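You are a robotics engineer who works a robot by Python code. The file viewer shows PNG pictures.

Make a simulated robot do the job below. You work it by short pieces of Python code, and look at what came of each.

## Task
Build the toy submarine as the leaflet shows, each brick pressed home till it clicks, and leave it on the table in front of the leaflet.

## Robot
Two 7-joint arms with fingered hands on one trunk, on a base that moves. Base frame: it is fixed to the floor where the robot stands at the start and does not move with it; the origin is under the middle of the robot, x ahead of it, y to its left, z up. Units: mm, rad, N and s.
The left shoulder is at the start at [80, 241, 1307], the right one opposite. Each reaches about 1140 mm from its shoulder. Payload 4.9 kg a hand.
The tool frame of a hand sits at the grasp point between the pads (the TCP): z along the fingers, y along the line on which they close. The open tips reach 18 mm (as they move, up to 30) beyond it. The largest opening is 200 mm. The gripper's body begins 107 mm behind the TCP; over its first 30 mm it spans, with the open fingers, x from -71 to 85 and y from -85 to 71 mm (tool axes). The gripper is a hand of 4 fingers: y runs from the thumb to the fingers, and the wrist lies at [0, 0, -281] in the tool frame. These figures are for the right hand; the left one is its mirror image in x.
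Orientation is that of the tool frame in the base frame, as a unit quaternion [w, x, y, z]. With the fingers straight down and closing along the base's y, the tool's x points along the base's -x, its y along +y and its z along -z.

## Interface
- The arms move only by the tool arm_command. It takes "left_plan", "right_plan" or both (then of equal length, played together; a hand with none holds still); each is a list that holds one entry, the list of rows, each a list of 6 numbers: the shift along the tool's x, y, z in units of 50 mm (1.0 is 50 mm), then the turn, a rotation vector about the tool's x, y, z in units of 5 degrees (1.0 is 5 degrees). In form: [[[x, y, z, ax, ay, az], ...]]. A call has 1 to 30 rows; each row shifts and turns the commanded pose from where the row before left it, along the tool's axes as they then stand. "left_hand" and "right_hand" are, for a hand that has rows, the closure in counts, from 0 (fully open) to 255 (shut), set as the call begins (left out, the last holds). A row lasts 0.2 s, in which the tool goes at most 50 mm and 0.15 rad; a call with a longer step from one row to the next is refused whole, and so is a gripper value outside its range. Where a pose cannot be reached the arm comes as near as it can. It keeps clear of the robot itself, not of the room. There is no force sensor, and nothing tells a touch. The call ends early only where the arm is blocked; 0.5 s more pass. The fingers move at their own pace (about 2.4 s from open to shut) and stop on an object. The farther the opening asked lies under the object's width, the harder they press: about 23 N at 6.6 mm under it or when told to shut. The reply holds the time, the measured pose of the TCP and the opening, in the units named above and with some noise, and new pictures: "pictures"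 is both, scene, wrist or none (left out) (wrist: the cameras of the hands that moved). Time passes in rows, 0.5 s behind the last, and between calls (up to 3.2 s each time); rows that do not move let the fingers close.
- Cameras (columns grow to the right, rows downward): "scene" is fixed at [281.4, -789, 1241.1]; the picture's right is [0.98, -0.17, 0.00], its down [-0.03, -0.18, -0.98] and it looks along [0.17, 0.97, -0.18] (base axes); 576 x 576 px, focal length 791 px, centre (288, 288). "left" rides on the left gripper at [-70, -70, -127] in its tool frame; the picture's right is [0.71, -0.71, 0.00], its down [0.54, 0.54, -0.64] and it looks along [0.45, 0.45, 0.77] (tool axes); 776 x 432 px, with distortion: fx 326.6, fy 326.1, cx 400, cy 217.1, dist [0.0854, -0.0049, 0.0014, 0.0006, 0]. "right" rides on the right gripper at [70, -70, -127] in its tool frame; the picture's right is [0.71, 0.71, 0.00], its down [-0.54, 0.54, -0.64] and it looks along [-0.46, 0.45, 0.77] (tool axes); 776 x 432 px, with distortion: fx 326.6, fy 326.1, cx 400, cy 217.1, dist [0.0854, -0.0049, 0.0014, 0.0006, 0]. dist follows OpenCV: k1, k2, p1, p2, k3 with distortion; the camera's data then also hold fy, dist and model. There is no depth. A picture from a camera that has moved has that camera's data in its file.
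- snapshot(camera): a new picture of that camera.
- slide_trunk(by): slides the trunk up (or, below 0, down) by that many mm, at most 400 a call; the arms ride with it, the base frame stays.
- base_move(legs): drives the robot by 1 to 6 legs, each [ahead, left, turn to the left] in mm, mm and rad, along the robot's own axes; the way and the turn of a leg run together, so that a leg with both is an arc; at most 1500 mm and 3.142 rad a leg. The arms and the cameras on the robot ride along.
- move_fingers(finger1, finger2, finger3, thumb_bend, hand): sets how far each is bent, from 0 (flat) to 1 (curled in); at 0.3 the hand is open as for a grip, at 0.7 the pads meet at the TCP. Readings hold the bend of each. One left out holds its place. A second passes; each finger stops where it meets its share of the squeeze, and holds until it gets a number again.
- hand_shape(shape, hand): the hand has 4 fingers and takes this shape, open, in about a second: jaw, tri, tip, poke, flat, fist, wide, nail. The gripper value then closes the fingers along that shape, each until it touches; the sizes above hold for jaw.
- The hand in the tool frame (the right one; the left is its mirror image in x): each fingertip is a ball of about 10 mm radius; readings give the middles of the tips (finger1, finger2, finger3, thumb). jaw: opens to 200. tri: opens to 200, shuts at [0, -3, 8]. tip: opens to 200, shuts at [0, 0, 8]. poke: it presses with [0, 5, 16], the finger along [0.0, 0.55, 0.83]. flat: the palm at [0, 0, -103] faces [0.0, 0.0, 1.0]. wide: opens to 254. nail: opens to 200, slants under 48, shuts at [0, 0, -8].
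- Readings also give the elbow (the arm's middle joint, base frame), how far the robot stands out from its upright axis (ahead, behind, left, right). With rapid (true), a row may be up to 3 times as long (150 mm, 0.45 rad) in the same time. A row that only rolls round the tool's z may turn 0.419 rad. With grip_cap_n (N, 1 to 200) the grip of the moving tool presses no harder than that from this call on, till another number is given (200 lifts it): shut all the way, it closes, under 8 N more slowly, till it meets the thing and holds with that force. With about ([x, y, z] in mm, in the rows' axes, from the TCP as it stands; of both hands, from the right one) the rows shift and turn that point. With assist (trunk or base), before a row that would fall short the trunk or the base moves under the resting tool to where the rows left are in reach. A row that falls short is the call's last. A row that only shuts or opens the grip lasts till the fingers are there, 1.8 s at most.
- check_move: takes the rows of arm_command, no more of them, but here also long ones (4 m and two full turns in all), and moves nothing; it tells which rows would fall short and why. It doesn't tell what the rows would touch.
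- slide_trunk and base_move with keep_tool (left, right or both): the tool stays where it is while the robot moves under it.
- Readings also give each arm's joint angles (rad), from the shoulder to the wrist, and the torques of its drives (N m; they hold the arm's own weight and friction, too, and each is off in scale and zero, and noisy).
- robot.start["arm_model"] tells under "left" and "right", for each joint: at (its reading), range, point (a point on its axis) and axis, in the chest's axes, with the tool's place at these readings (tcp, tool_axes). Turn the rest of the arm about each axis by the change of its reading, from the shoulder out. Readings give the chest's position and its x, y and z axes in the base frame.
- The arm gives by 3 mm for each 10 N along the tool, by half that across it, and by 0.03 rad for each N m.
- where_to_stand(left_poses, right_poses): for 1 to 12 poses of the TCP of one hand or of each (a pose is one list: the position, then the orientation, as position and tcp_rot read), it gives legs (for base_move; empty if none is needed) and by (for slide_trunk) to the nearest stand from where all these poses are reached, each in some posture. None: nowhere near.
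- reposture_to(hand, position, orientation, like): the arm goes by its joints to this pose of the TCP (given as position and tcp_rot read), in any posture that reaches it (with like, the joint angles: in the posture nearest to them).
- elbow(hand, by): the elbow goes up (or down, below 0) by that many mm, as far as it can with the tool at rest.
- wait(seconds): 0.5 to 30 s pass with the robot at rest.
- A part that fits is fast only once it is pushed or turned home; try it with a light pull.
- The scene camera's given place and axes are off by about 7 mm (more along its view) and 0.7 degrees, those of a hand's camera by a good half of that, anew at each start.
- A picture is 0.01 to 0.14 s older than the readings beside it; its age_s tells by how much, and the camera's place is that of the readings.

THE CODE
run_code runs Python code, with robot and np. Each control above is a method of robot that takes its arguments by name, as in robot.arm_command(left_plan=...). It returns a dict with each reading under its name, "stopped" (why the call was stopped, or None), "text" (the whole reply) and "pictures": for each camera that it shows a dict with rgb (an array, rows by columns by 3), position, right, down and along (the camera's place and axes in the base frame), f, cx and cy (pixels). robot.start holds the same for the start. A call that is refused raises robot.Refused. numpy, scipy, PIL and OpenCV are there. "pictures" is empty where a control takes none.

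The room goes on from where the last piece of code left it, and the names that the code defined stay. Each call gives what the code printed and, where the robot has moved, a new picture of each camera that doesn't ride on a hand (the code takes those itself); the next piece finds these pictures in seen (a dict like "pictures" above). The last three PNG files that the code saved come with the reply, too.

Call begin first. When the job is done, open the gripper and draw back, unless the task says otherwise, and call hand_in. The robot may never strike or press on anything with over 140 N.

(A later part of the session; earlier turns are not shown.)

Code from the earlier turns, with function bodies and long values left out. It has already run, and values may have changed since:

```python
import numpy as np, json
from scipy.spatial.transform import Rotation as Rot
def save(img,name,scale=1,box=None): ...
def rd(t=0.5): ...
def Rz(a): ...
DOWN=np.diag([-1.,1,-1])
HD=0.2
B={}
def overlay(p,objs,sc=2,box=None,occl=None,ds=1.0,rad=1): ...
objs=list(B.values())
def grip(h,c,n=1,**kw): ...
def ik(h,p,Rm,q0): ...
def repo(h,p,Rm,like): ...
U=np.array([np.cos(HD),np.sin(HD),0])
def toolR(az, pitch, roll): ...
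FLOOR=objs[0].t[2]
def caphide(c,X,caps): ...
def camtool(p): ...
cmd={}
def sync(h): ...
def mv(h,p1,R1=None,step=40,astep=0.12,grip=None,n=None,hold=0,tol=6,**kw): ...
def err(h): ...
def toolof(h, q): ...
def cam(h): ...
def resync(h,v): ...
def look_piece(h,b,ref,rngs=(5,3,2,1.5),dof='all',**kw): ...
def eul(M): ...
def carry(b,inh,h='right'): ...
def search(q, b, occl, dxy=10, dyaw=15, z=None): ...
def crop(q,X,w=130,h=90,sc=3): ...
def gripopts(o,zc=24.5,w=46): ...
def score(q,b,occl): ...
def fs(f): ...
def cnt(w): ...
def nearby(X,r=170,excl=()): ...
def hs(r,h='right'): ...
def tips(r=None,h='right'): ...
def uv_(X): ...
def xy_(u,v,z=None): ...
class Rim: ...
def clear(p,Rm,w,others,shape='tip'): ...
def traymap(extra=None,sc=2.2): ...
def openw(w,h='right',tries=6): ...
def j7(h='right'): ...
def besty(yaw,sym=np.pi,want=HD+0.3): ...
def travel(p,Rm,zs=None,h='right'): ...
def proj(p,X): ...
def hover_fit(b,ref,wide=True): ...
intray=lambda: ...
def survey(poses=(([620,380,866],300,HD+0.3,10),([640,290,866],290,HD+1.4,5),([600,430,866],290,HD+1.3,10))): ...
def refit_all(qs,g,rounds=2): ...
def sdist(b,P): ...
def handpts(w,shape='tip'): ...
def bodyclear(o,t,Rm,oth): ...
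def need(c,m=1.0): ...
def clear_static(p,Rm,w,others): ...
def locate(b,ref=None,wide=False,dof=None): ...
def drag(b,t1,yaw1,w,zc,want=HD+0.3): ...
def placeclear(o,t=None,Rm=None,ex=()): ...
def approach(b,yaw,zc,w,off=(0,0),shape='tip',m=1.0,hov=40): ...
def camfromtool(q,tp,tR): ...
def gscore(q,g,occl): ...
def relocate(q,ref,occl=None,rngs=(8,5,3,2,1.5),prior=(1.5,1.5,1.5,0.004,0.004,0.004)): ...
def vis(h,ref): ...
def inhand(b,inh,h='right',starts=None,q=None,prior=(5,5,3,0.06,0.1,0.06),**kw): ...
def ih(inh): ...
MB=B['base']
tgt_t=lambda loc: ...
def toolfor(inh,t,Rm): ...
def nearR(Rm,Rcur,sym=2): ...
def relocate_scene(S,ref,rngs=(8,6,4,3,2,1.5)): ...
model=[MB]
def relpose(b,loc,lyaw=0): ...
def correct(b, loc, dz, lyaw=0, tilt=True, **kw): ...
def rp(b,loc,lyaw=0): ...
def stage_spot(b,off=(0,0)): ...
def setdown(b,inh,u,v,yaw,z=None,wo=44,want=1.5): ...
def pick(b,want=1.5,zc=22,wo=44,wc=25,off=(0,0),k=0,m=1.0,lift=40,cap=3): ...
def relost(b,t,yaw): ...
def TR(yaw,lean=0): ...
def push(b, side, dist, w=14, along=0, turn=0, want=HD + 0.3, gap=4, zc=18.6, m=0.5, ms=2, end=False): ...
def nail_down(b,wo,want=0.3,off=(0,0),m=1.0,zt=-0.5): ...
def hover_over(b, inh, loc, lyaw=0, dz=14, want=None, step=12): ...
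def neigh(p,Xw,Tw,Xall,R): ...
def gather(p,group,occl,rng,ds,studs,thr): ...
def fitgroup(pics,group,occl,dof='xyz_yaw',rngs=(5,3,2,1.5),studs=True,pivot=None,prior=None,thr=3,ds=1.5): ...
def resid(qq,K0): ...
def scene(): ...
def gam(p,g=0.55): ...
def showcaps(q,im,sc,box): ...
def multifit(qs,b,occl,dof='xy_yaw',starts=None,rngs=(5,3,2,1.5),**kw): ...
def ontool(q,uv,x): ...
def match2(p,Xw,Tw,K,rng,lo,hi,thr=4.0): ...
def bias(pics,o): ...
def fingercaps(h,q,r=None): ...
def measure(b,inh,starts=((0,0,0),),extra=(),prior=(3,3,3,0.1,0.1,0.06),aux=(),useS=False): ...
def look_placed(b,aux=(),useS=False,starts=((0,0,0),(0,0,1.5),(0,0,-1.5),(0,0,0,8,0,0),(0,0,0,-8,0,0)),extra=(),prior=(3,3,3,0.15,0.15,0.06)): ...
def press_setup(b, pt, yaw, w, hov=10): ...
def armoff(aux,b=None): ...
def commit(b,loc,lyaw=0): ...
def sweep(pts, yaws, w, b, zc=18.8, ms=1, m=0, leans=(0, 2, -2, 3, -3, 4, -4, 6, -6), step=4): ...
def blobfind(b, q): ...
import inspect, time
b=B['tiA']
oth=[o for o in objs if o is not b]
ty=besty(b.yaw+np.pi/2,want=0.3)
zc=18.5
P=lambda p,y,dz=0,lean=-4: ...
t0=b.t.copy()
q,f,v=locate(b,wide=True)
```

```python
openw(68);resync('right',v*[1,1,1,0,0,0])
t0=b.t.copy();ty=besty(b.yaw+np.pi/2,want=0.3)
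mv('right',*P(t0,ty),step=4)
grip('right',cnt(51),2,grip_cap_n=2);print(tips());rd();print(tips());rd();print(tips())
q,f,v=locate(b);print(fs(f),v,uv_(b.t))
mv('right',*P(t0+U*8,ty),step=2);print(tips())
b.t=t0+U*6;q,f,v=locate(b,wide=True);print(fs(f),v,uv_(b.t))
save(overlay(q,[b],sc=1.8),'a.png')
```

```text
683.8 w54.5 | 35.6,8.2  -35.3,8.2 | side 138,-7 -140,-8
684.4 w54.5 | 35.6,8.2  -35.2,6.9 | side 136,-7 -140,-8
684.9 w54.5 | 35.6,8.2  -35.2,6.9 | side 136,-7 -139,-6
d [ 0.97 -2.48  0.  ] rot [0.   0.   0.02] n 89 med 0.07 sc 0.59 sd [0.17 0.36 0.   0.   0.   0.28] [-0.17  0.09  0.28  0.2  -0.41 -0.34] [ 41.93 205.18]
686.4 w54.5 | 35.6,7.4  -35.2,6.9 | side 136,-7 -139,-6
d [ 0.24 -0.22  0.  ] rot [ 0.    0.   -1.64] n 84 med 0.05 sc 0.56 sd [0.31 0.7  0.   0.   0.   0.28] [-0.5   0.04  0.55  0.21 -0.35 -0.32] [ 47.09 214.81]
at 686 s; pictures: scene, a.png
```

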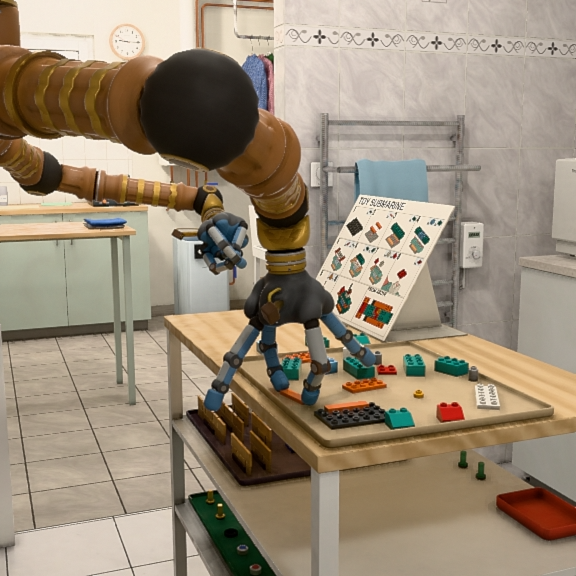

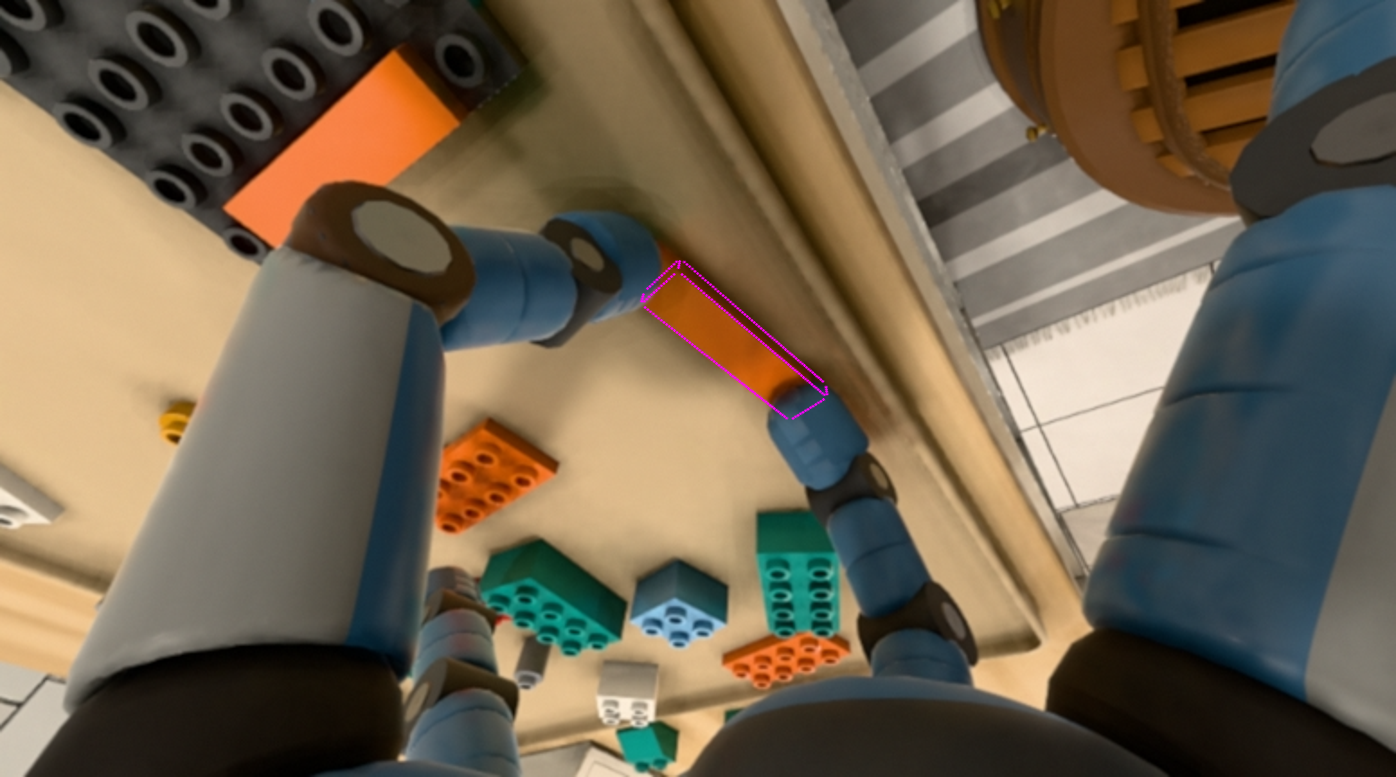

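```python
b.t=xy_(47.1,206,FLOOR)
pc=cmd['right'][0]+TR(ty,-4)@[0,0,8];pc[2]=FLOOR;print(uv_(pc))
for (uu,vv,dy,ln) in [(60,207,0,-4),(72,207,0,-4),(74,207,15,-6),(74,207,30,-7),(74,207,42,-7),(74,207,42,-9)]:
    y=ty+np.radians(dy);print(uu,vv,dy,ln,clear(*P(xy_(uu,vv,FLOOR),y,0,ln),52,oth),clear_static(*P(xy_(uu,vv,FLOOR),y,0,ln),52,oth))
for a in (120,125,130,135,140,145,150):
    print(a,[clear(xy_(uu,207,FLOOR-0.5),Rz(HD+np.radians(a))@DOWN,26,oth,'nail') for uu in (66,72,78)])
```

```text
[ 49.47 207.81]
60 207 0 -4 [(22.5, 'rim'), (4.9, 'orA')] [(22.5, 'rim'), (18.1, 'orA')]
72 207 0 -4 [(24.6, 'tiB'), (4.9, 'orA')] [(24.6, 'tiB'), (18.8, 't4C')]
74 207 15 -6 [(25.0, 'rim'), (-3.5, 't4C')] [(25.0, 'rim'), (10.3, 't4C')]
74 207 30 -7 [(15.9, 'rim'), (5.1, 't4C')] [(15.9, 'rim'), (12.8, 't4C')]
74 207 42 -7 [(10.5, 'rim'), (-1.3, 'blB')] [(10.5, 'rim'), (10.4, 'rim')]
74 207 42 -9 [(10.2, 'rim'), (2.9, 'rim')] [(10.2, 'rim'), (7.1, 'rim')]
120 [[(0.1, 'rim'), (-12.0, 'base')], [(5.2, 'rim'), (-12.0, 'base')], [(8.9, 'orA'), (-11.9, 'rim')]]
125 [[(1.9, 'rim'), (-11.5, 'base')], [(7.3, 'rim'), (-7.6, 'base')], [(11.6, 'orA'), (-8.4, 'rim')]]
130 [[(4.1, 'rim'), (-7.5, 'base')], [(9.6, 'rim'), (-4.1, 'base')], [(14.9, 'orA'), (-0.3, 'rim')]]
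135 [[(6.6, 'rim'), (-2.9, 'base')], [(12.3, 'rim'), (2.6, 'base')], [(18.1, 'rim'), (7.1, 'rim')]]
140 [[(9.5, 'rim'), (4.8, 'base')], [(15.2, 'rim'), (10.2, 'base')], [(21.1, 'rim'), (14.0, 'rim')]]
145 [[(12.6, 'rim'), (14.0, 'base')], [(18.4, 'rim'), (19.0, 'base')], [(24.3, 'rim'), (17.0, 'yel')]]
150 [[(15.9, 'rim'), (17.0, 'yel')], [(21.8, 'rim'), (11.3, 'yel')], [(26.7, 'base'), (5.7, 'yel')]]
at 686 s; pictures: none, as the robot has not moved
```

```python
mv('right',*P(xy_(73,207.8,FLOOR),ty),step=3);print(tips())
b.t=xy_(70,206,FLOOR);q,f,v=locate(b);print(fs(f),v,uv_(b.t),np.degrees(b.yaw-HD))
save(overlay(q,[b],sc=1.8),'a.png')
```

```text
688.5 w54.5 | 34.6,7.6  -35.2,6.9 | side 136,-7 -139,-6
d [ 1.94 -1.16  0.  ] rot [0.   0.   0.78] n 98 med 0.12 sc 0.56 sd [0.18 0.37 0.   0.   0.   0.26] [-0.48 -0.04  0.61  0.31 -0.38 -0.34] [ 71.67 204.48] 102.31127429197996
at 688 s; pictures: scene, a.png
```

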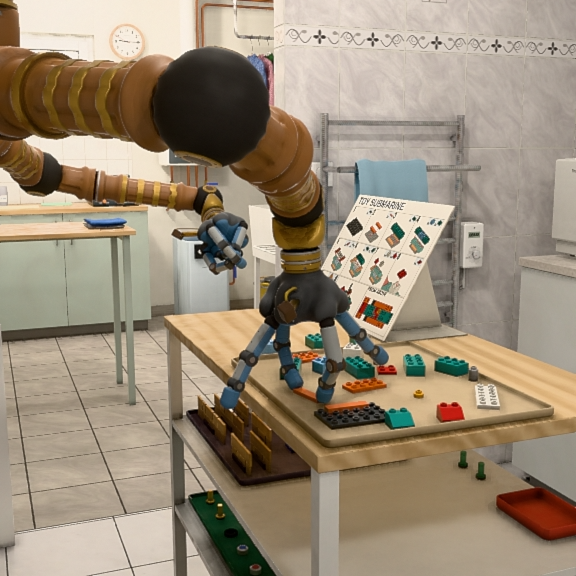

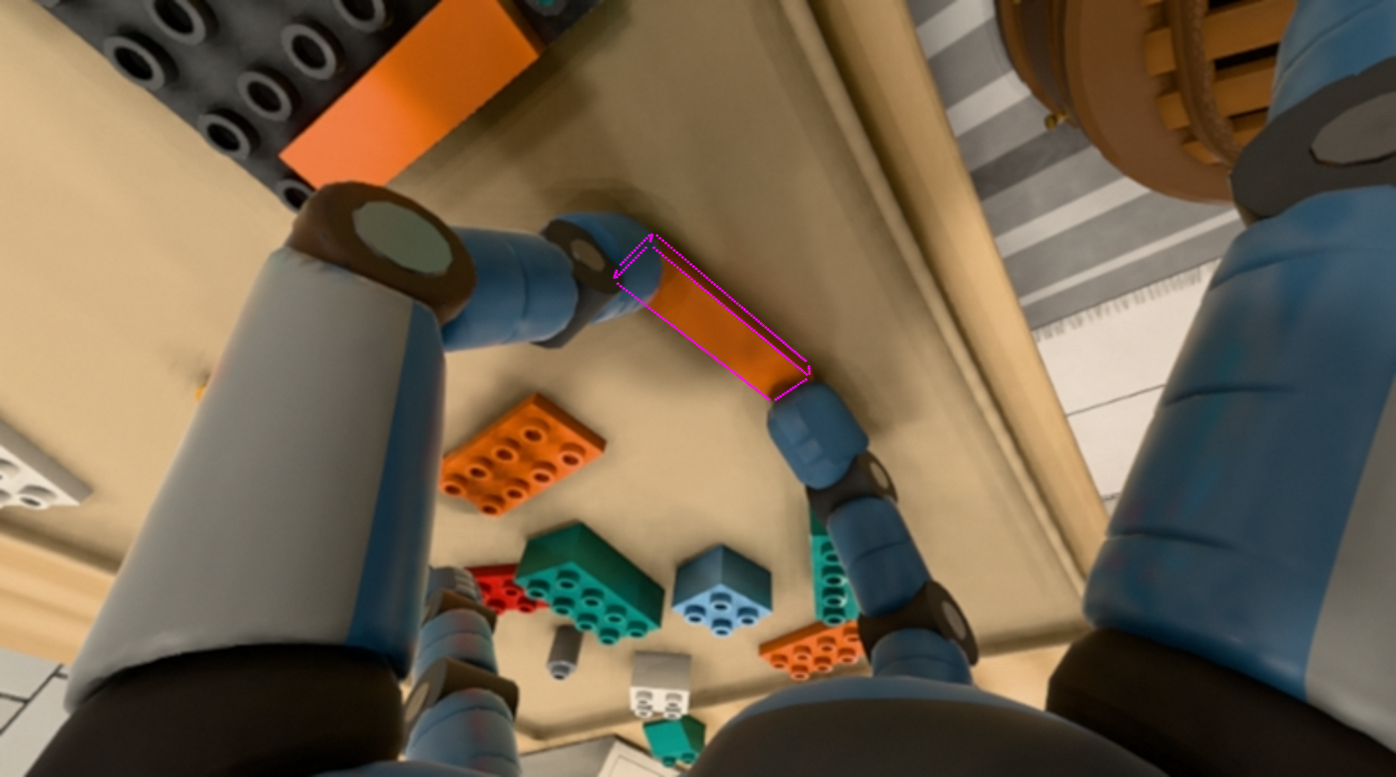

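```python
c0=xy_(73,207.8,FLOOR)
mv('right',*P(c0,ty,0,-7.5),n=3)
mv('right',*P(c0+U*1,ty+np.radians(44),0,-7.5),astep=0.05);print(tips())
openw(68);mv('right',cmd['right'][0]+[0,0,40],step=10)
b.t=xy_(73,206,FLOOR);b.R=Rz(HD+np.radians(145));q,f,v=locate(b,wide=True);print(fs(f),v,uv_(b.t),np.degrees(b.yaw-HD))
save(overlay(q,objs,sc=1.8),'a.png')
print(clear(b.t+[0,0,-0.5],b.R@DOWN,26,oth,'nail'),placeclear(MB,ex=('tiA','tiB')))
```

```text
693.3 w54.4 | 34.3,7.2  -35.2,6.9 | side 136,-7 -139,-6
d [-0.01 -0.39  0.  ] rot [0.  0.  0.8] n 120 med 0.12 sc 0.71 sd [0.23 0.13 0.   0.   0.   0.23] [-0.72 -0.06 -0.18  0.23 -0.54  0.09] [ 75.27 207.18] 141.798234447638
[(19.5, 'rim'), (16.4, 'base')] [[(22.0, 'slA'), (9.5, 'yel')], [(8.5, 'rim'), (2.8, 'slR')]]
at 696 s; pictures: scene, a.png
```

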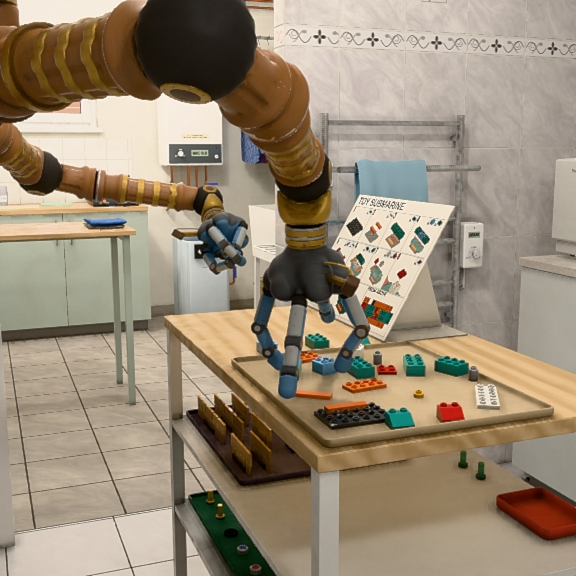

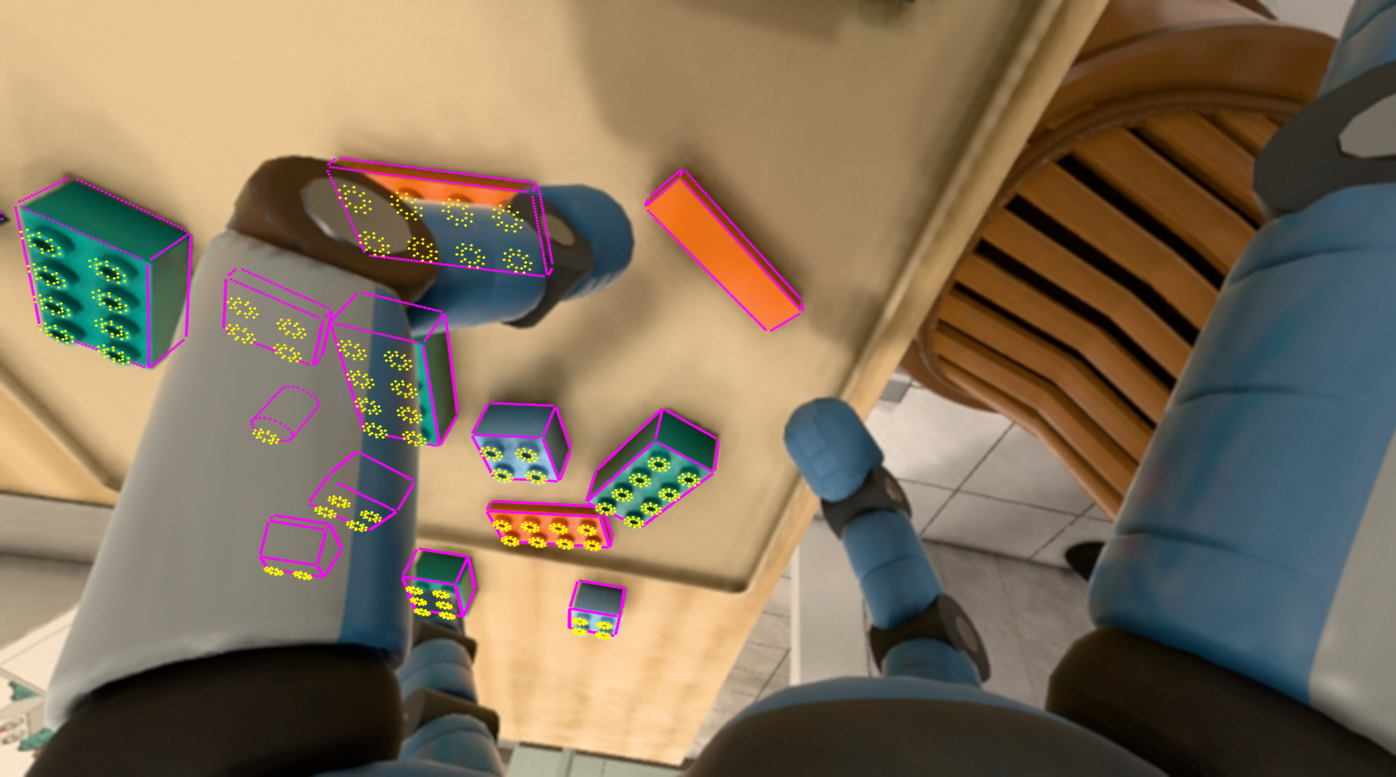

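```python
pg,Rg,ref,inh=nail_down(b,26)
grip('right',cnt(7),2,grip_cap_n=4);print(tips());rd();print(tips());rd();print(tips())
mv('right',pg+[0,0,24],step=8)
q,f,inh=inhand(b,inh,starts=[(0,0,0),(0,0,3),(0,0,6),(0,2,3),(0,-2,3)],prior=(5,5,5,0.2,0.2,0.1));print(ih(inh),fs(f),tips())
save(overlay(q,[b],sc=1.8),'a.png')
```

```text
approach tiA d [ 0.64 -1.06  0.  ] rot [ 0.   0.  -0.2] n 72 med 0.04 sc 0.60 sd [0.52 0.28 0.   0.   0.   0.37] arm [ 0.21 -1.47 -0.35  0.05 -0.46 -0.06]
clear [(19.9, 'rim'), (16.0, 'base')]
down [ 0.01 -0.38  0.19  0.07  0.04 -0.27] [ 0.15  0.37 -0.31] [-0.05 -0.06  0.34] 710.0 w25.1 | 21.5,-7.8  -22.1,-7.7 | side 146,-14 -145,-12
710.9 w11.6 | 14.1,-9.3  -13.7,-9.3 | side 143,-10 -142,-10
711.4 w10.2 | 14.1,-9.3  -13.7,-9.3 | side 132,-1 -133,-4
712.0 w9.9 | 14.1,-9.3  -13.7,-9.3 | side 128,-0 -128,-0
[ 0.28 -3.71  3.37] [-6.14  0.44 -3.71] d [-1.99 -3.56 -3.68] rot [-5.2   3.23 -4.04] n 36 med 0.21 sc 0.17 sd [1.31 0.71 2.08 2.47 2.46 1.52] 713.4 w6.7 | 13.4,-8.0  -12.3,-7.8 | side 146,-14 -147,-13
at 714 s; pictures: scene, a.png
```

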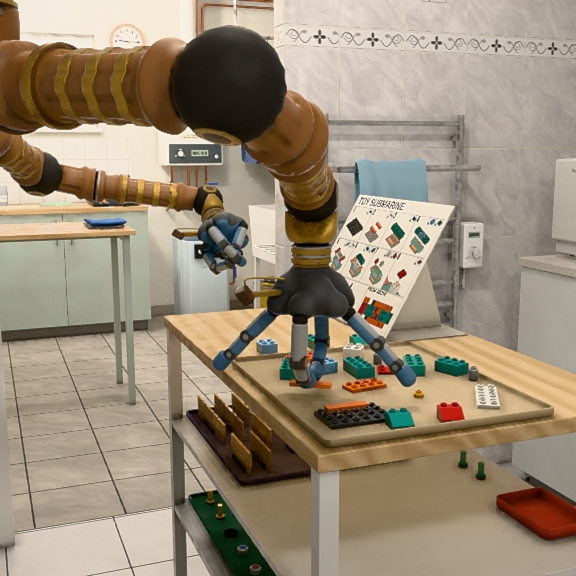

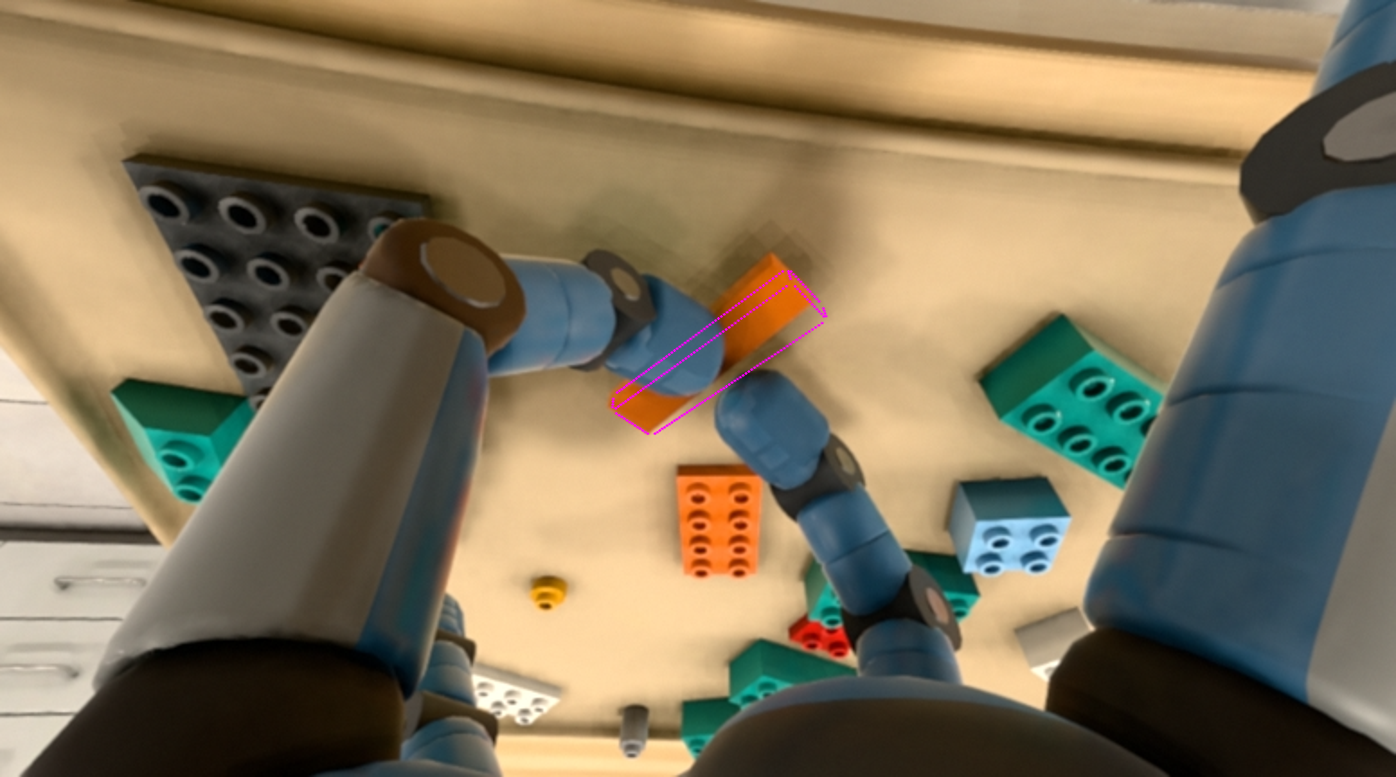

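```python
b.t=pg.copy();b.t[2]=FLOOR;b.R=Rz(HD+np.radians(141.8))
openw(26);q,f,v=locate(b,wide=True);print(fs(f),v,uv_(b.t),np.degrees(b.yaw-HD))
save(overlay(q,[b],sc=1.8),'a.png')
```

```text
d [-2.47  1.25  0.  ] rot [ 0.    0.   -1.76] n 35 med 0.04 sc 0.20 sd [1.19 0.61 0.   0.   0.   0.5 ] [ 0.28 -0.83 -0.43  0.04 -0.01 -0.27] [ 81.41 211.89] 142.03668350222492
at 715 s; pictures: scene, a.png
```

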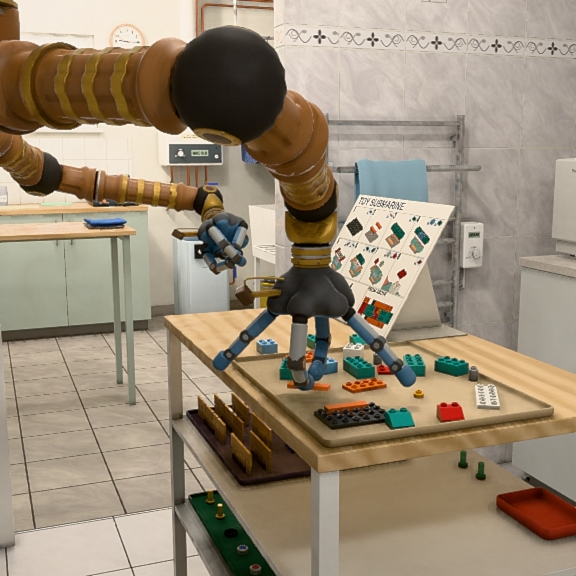

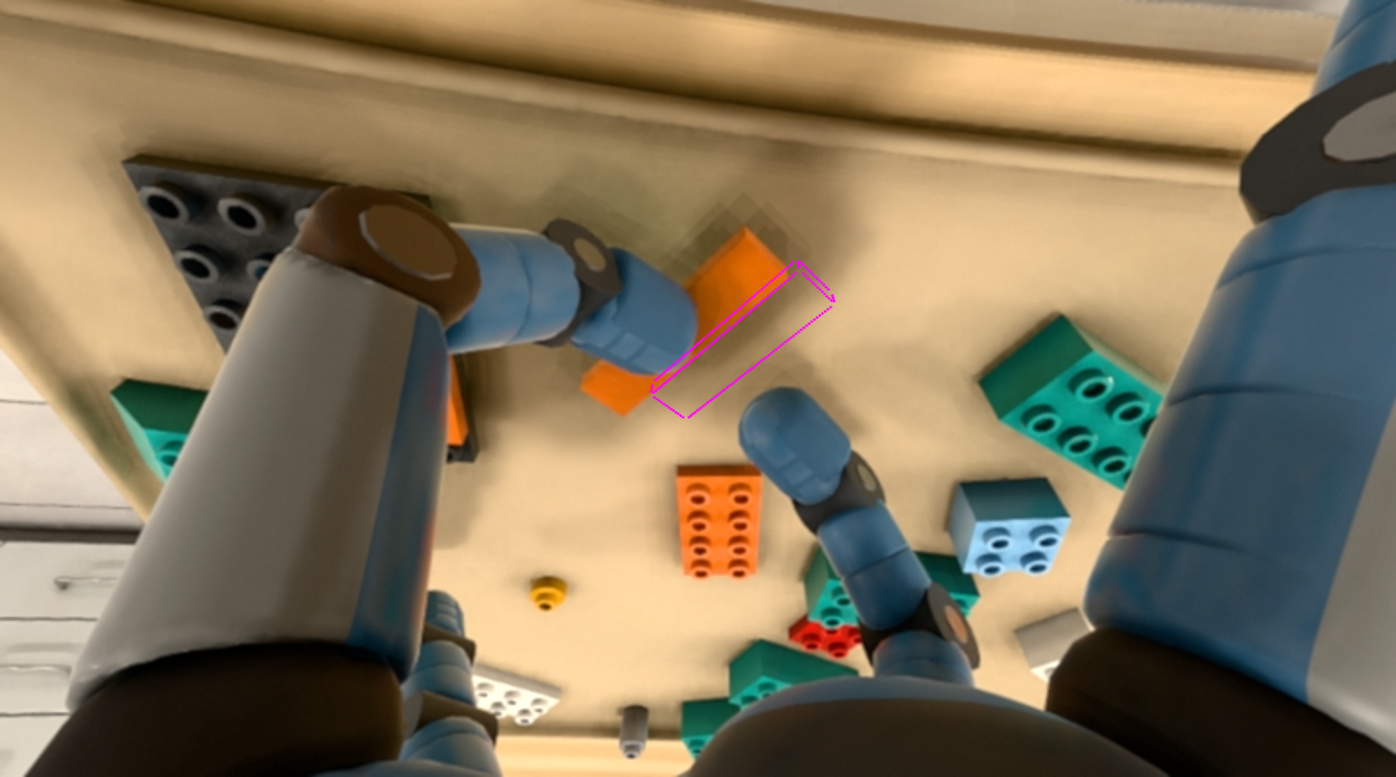

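```python
S=scene();save(S,'b.png',8,(260,345,360,425))
q=cam('right');q,f0=relocate(q,nearby(b.t,220,[b]),[o for o in objs if o is not b]);tp,tR=toolof('right',q)
S['caps']=q['caps'];S['w']=0.5
res=[]
for y in (-6,-10,-14):
  for z in (3,7):
    for roll in (-25,0,25):
        b.t=tp+tR@[0,y,z];b.R=tR@DOWN@Rot.from_euler('x',roll,degrees=True).as_matrix()
        try: f=multifit([q,S],b,[b],'all',starts=[(0,0,0)],prior=(5,5,5,0.3,0.2,0.1),rngs=(8,5,3,2,1.5))
        except Exception as e: continue
        res.append((f['score'],b.t.copy(),b.R.copy()))
res.sort(key=lambda x:-x[0])
for s,t,R_ in res[:5]: print('%.2f'%s,ih((tR.T@(t-tp),tR.T@R_)),t[2]-FLOOR)
b.t,b.R=res[0][1:]
save(overlay(q,[b],sc=4,box=(280,90,500,290)),'a.png');save(overlay(S,[b],sc=8,box=(260,345,360,425)),'c.png');print(tips())
```

```text
0.68 [ -0.45 -15.87   5.19] [-0.7  -1.68 -0.04] 18.359552440394623
0.67 [ -0.48 -15.84   5.29] [-0.99 -1.84 -0.11] 18.253972233367108
0.67 [ -0.47 -15.89   5.27] [-1.5  -1.84 -0.11] 18.274617737495873
0.67 [ -0.49 -15.88   5.32] [-1.72 -1.88 -0.12] 18.228638549928178
0.67 [ -0.49 -15.87   5.32] [-1.51 -1.89 -0.12] 18.229593203281183
715.3 w25.4 | 22.6,-8.0  -22.4,-8.0 | side 146,-14 -147,-13
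at 715 s; pictures: b.png, a.png, c.png
```

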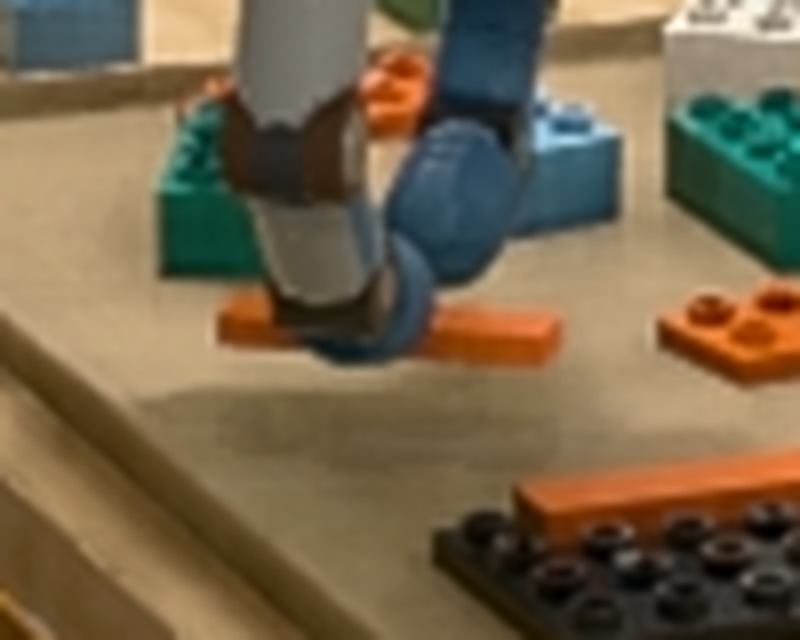

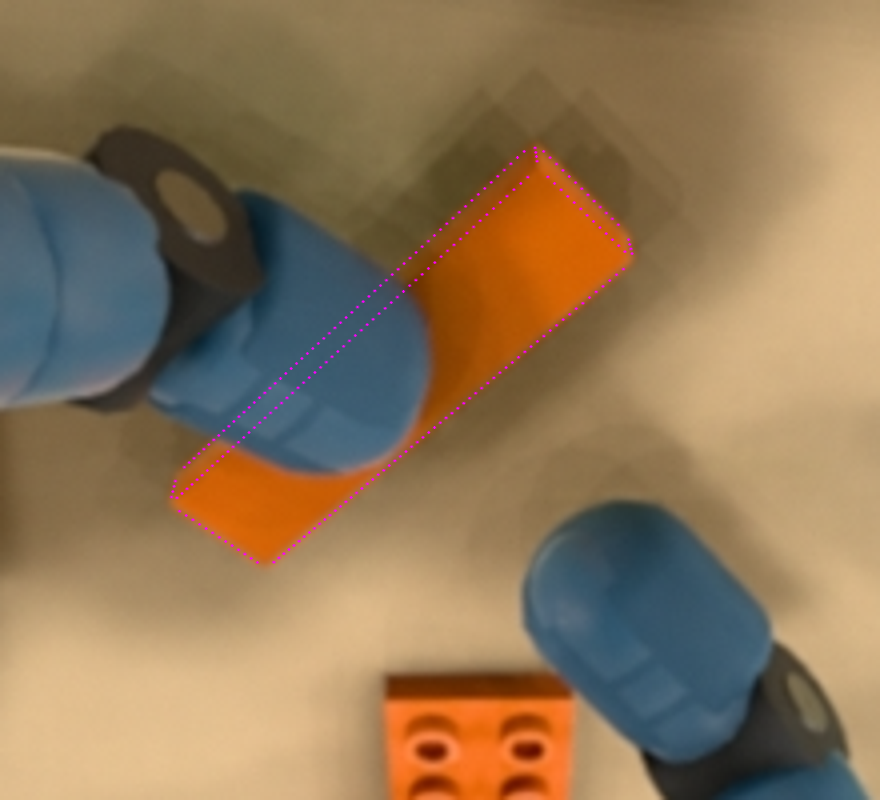

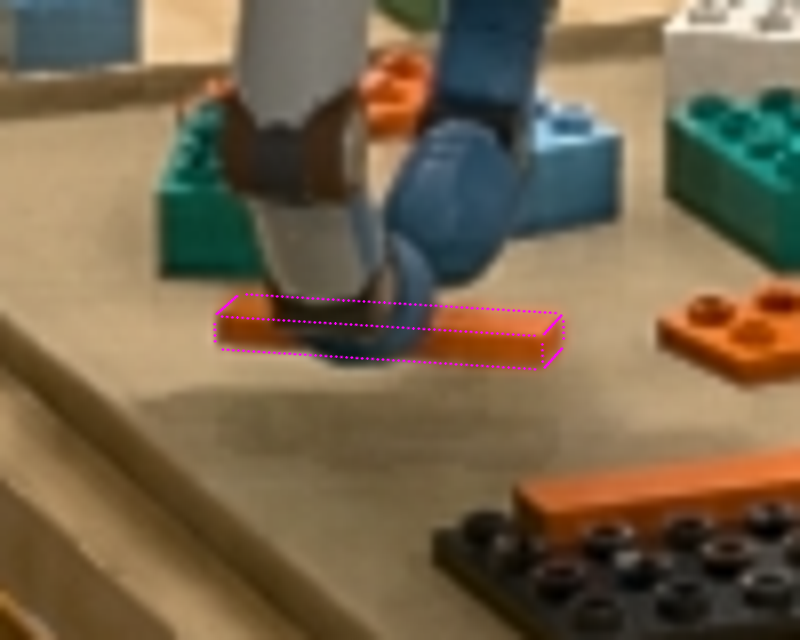

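```python
inh=(tR.T@(b.t-tp),tR.T@b.R)
grip('right',cnt(13),2,grip_cap_n=2);rd();print(tips())
inh=(inh[0]+[0,6,0],inh[1])
q=cam('right');S=scene();S['caps']=q['caps'];S['w']=0.5
q,f0=relocate(q,nearby(b.t,220,[b]),[o for o in objs if o is not b]);tp,tR=toolof('right',q)
b.t=tp+tR@inh[0];b.R=tR@inh[1]
f=multifit([q,S],b,[b],'all',prior=(5,5,5,0.3,0.2,0.1));inh=(tR.T@(b.t-tp),tR.T@b.R);print(ih(inh),fs(f))
aux=[B[n] for n in ('slA','orA','yel','t4A','t4C','slR','blB')]
loc=[0,-24,6.4]
hover_over(b,inh,loc,0,dz=12,want=0.2)
q,f,inh,v=measure(b,inh,aux=aux,useS=True);print(ih(inh),fs(f),f['ms'],f['md'],v);print(rp(b,loc),tips())
save(overlay(q,model+[b],sc=1.8),'a.png')
```

```text
717.1 w13.0 | 15.6,-7.6  -17.4,-8.6 | side 146,-14 -145,-12
[-0.44 -9.95  5.24] [-1.73 -1.62 -0.06] d [-0.04 -0.07 -0.05] rot [-0.89  0.53 -0.03] n 169 med 0.16 sc 0.65 sd [0.26 0.14 0.41 1.1  0.8  0.36]
[-0.39 -9.76  5.37] [ 0.09 -1.23  0.22] d [-0.09  0.17 -0.13] rot [1.72 0.72 0.31] n 161 med 0.11 sc 0.69 sd [0.15 0.19 0.32 1.09 0.49 0.27] 0.48123410344149603 [-0.22  0.07  0.  ] [-0.29 -1.79  0.22  0.02 -0.14 -0.  ]
rel [-0.59 -1.64 12.09] ang [ 0.08 -1.38  0.04] 721.8 w12.9 | 15.6,-7.6  -17.4,-8.6 | side 146,-14 -145,-12
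at 722 s; pictures: scene, a.png
```

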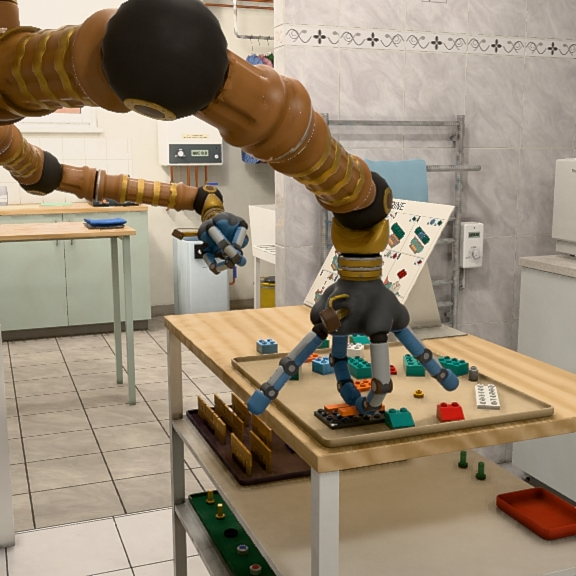

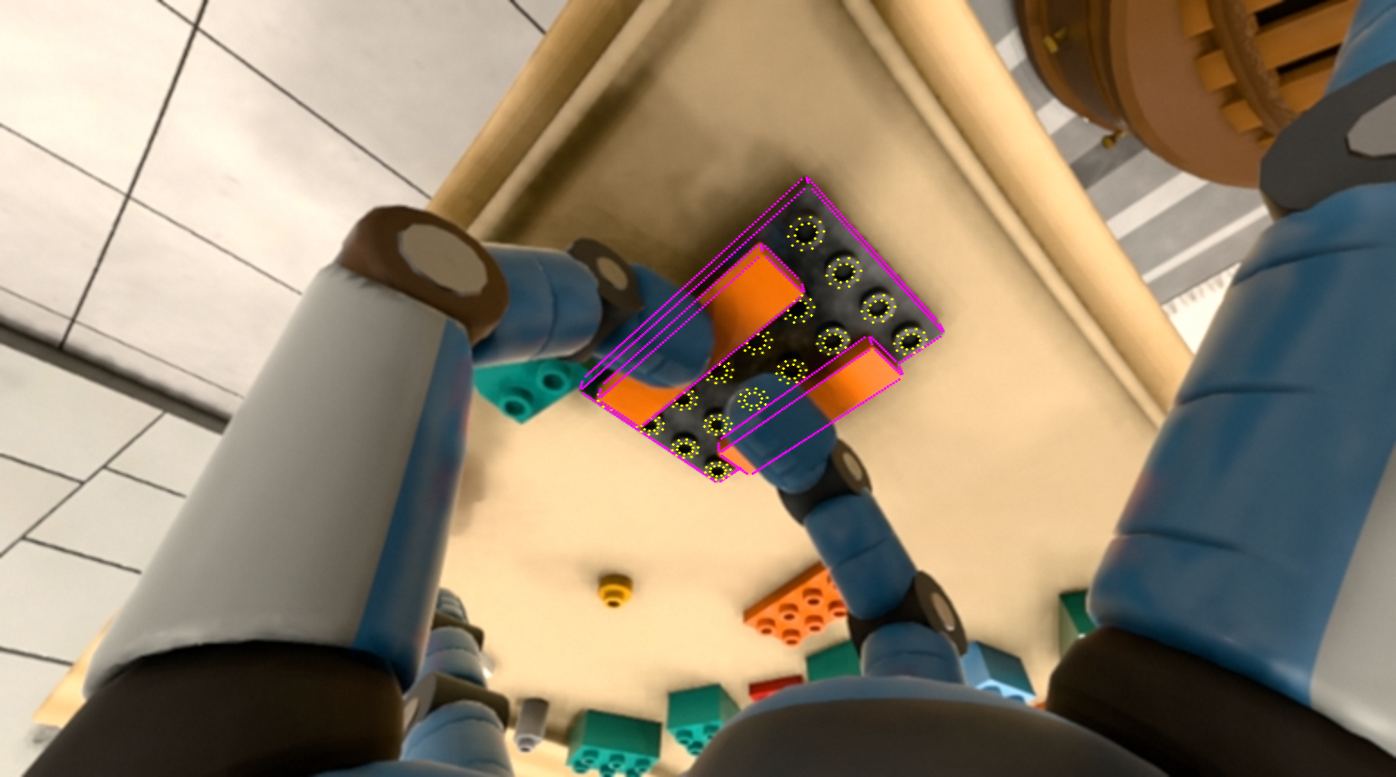

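```python
resync('right',v)
correct(b,loc,6,step=3);q,f,inh,v=measure(b,inh,aux=aux,useS=True);print(ih(inh),f['score'],v,rp(b,loc));resync('right',v)
correct(b,loc,4.6,step=2,tilt=False);q,f,inh,v=measure(b,inh,aux=aux,useS=True);print(ih(inh),f['score'],v,rp(b,loc))
save(overlay(q,model+[b],sc=4,box=(300,80,560,290)),'a.png')
```

```text
[-0.37 -9.92  5.06] [-0.12 -1.6   0.04] 0.7126299787592227 [-0.12  0.11 -0.02 -0.03 -0.23  0.02] rel [-0.14 -0.06  6.31] ang [-0.28 -0.59 -0.12]
[ -0.24 -10.05   4.79] [-0.46 -1.64 -0.01] 0.6708686847762171 [-0.39 -0.22 -0.69  0.06  0.24 -0.09] rel [-0.61 -0.1   4.16] ang [-0.52 -0.39 -0.31]
at 724 s; pictures: scene, a.png
```

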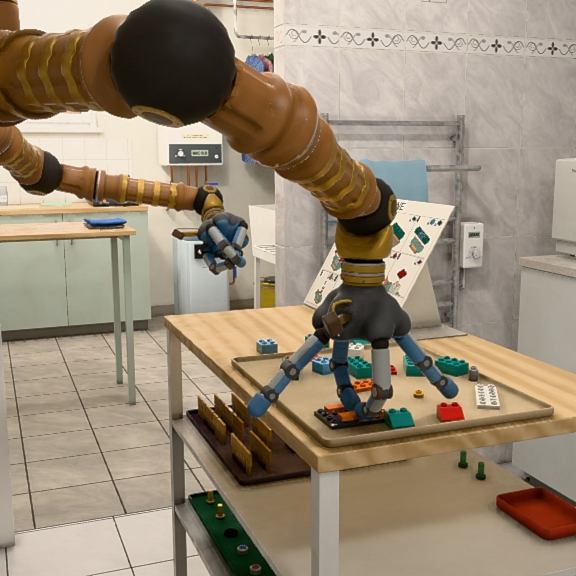

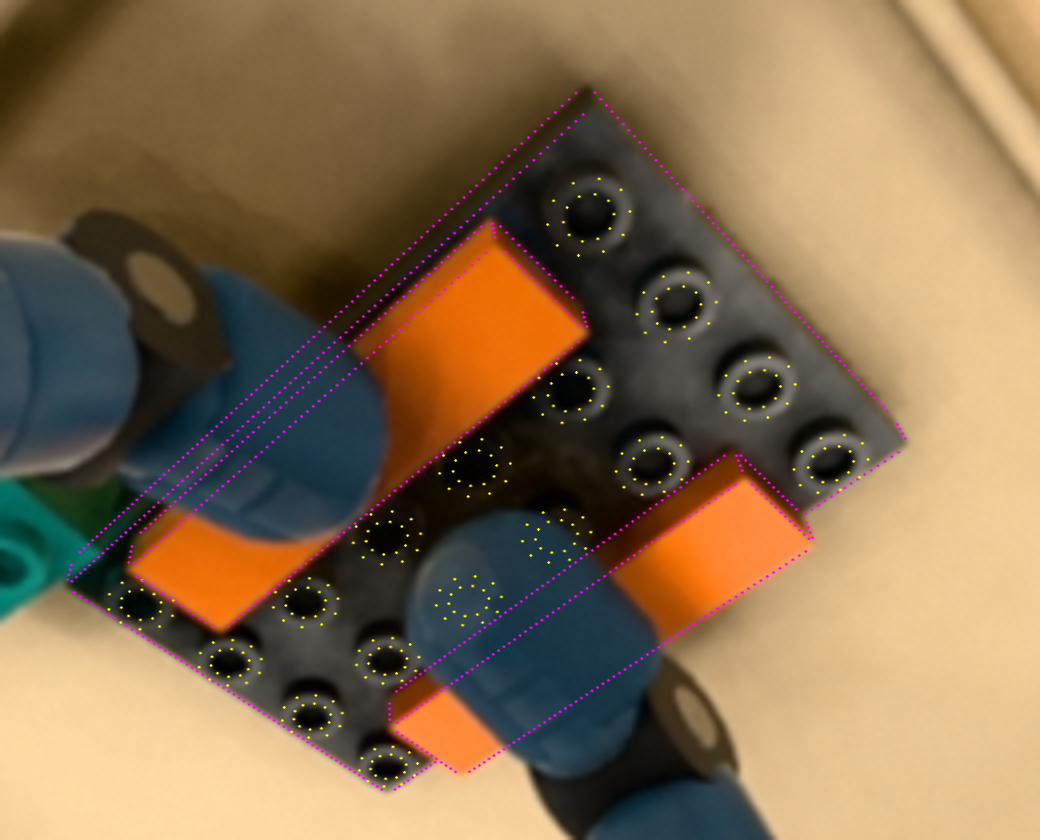

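```python
p0,R0=cmd['right']
mv('right',p0+MB.R@[0.45,0.05,-3.2],step=1.5)
q,f,inh,v=measure(b,inh,aux=aux,useS=True);print(ih(inh),f['score'],f['md'],v,rp(b,loc),tips())
# tilt about the tile's axis, finger side down
M=Rot.from_rotvec(MB.R[:,0]*np.radians(-4)).as_matrix();c=tgt_t([0,-26,11]);p0,R0=cmd['right']
mv('right',c+M@(p0-c),M@R0,n=3);print((M@MB.R[:,1])[2])
q,f,inh,v=measure(b,inh,aux=aux,useS=True);print(ih(inh),f['score'],f['md'],v,rp(b,loc),tips())
save(overlay(q,model+[b],sc=4,box=(300,80,560,290)),'a.png')
```

```text
[-0.24 -9.22  3.32] [ 7.76 -1.57  0.06] 0.6687162522209348 [0.42 1.4  0.  ] [ 0.07  0.27  0.55  0.04  0.24 -0.09] rel [-0.18 -0.14  3.68] ang [ 7.68 -0.33 -0.2 ] 724.9 w13.1 | 15.6,-7.6  -17.4,-8.6 | side 146,-14 -145,-12
-0.06975647374412537
[-0.45 -7.63  2.79] [11.23 -1.6  -0.15] 0.6689856613609553 [0.07 1.22 0.  ] [-0.05 -0.13  0.13 -0.09  0.18 -0.16] rel [-0.27 -0.17  3.58] ang [ 7.01 -0.41 -0.19] 726.0 w13.0 | 15.6,-7.6  -15.8,-8.1 | side 146,-14 -145,-12
at 726 s; pictures: scene, a.png
```

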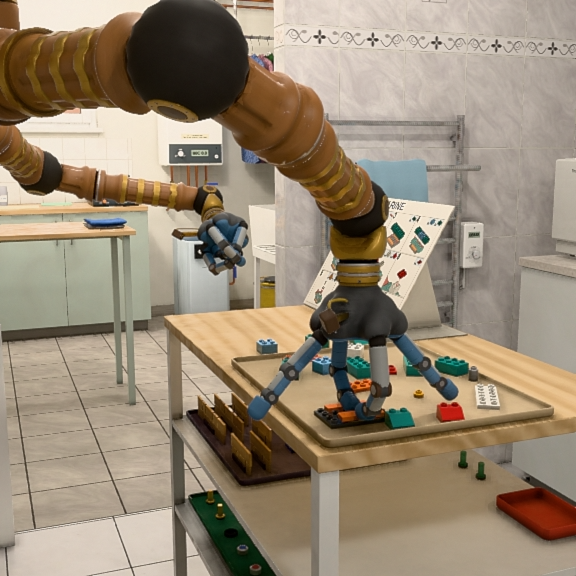

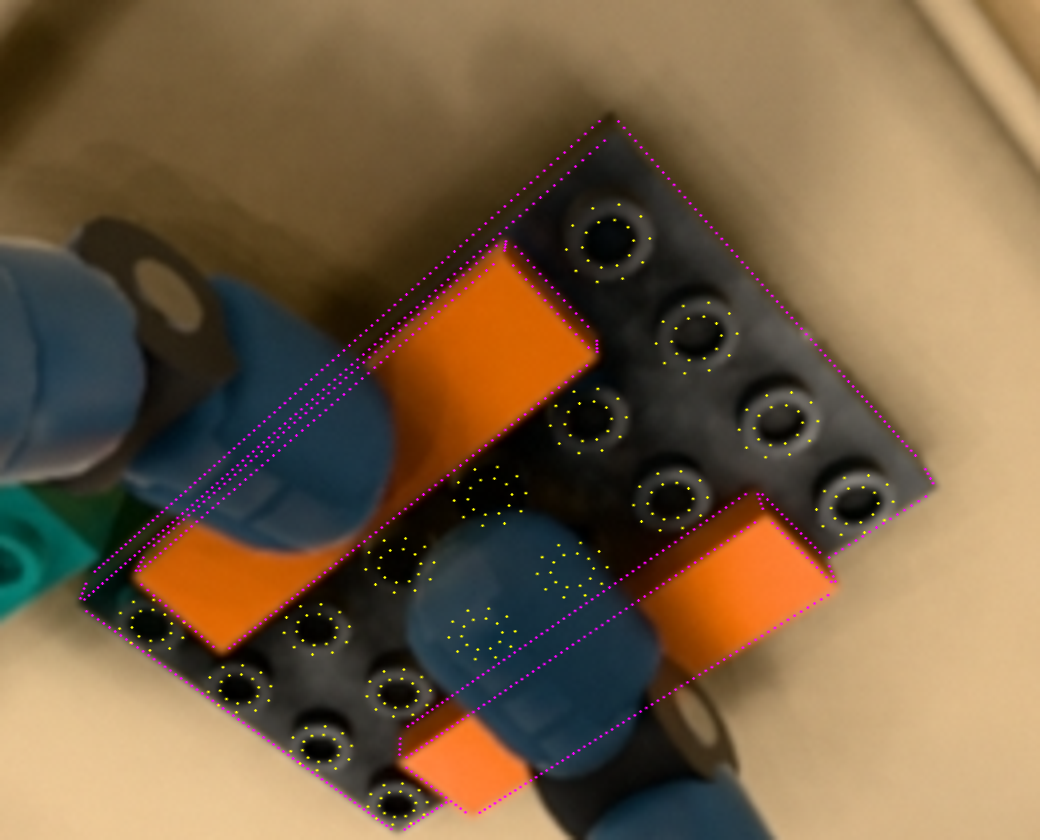

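```python
p0,R0=cmd['right']
mv('right',p0+MB.R@[0.0,0.0,-2.2],step=1.2)
q,f,inh,v=measure(b,inh,aux=aux,useS=True,starts=((0,0,0),(0,0,1.5),(0,0,-1.5)),prior=(3,3,3,0.2,0.1,0.06));print(ih(inh),f['score'],f['md'],v,rp(b,loc),tips())
save(overlay(q,model+[b],sc=4,box=(300,80,560,290)),'a.png')
```

```text
[-0.42 -7.68  2.48] [12.84 -1.15 -0.1 ] 0.6435816598172361 [ 0.01 -0.01  0.  ] [ 0.07 -0.01  1.61 -0.09  0.13 -0.16] rel [-0.14 -0.09  3.17] ang [ 8.61 -0.   -0.15] 726.9 w13.0 | 15.6,-7.6  -15.8,-8.4 | side 146,-14 -145,-12
at 727 s; pictures: scene, a.png
```

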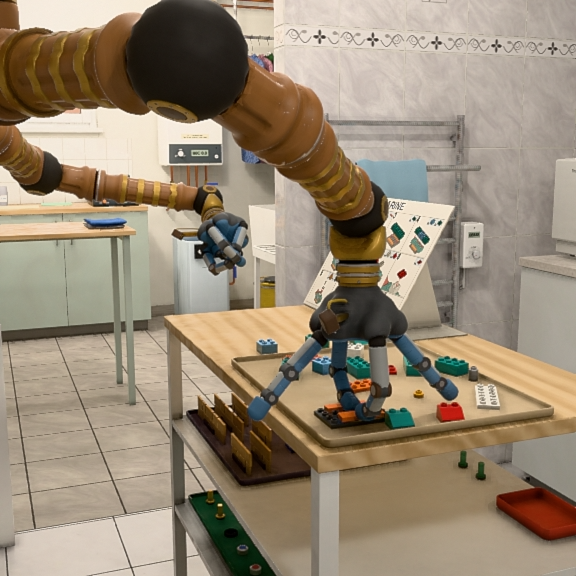

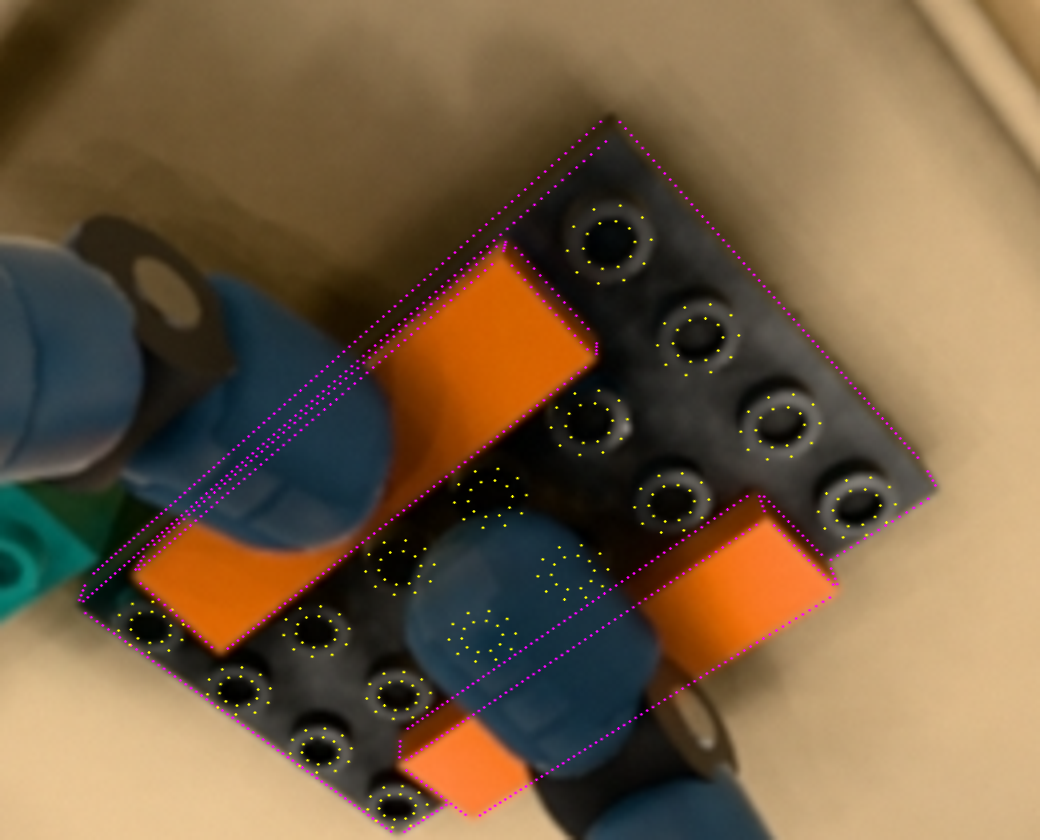

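```python
M=Rot.from_rotvec(MB.R[:,0]*np.radians(-5)).as_matrix();c=tgt_t([0,-29,11]);p0,R0=cmd['right']
mv('right',c+M@(p0-c),M@R0,n=4)
q,f,inh,v=measure(b,inh,aux=aux,useS=True,starts=((0,0,0),(0,0,1.5),(0,0,-1.5)),prior=(3,3,3,0.2,0.1,0.06));print(ih(inh),f['score'],f['md'],v,rp(b,loc),tips())
save(overlay(q,model+[b],sc=4,box=(300,80,560,290)),'a.png')
```

```text
[-0.03 -8.63  3.42] [13.33 -0.91  0.01] 0.6327603929554725 [-0.03 -0.07  0.  ] [ 0.26  1.27  2.95  0.82  0.26 -0.11] rel [-0.14 -0.14  3.19] ang [ 5.02  0.21 -0.09] 728.2 w13.6 | 14.8,-9.6  -17.3,-6.9 | side 146,-14 -145,-12
at 728 s; pictures: scene, a.png
```

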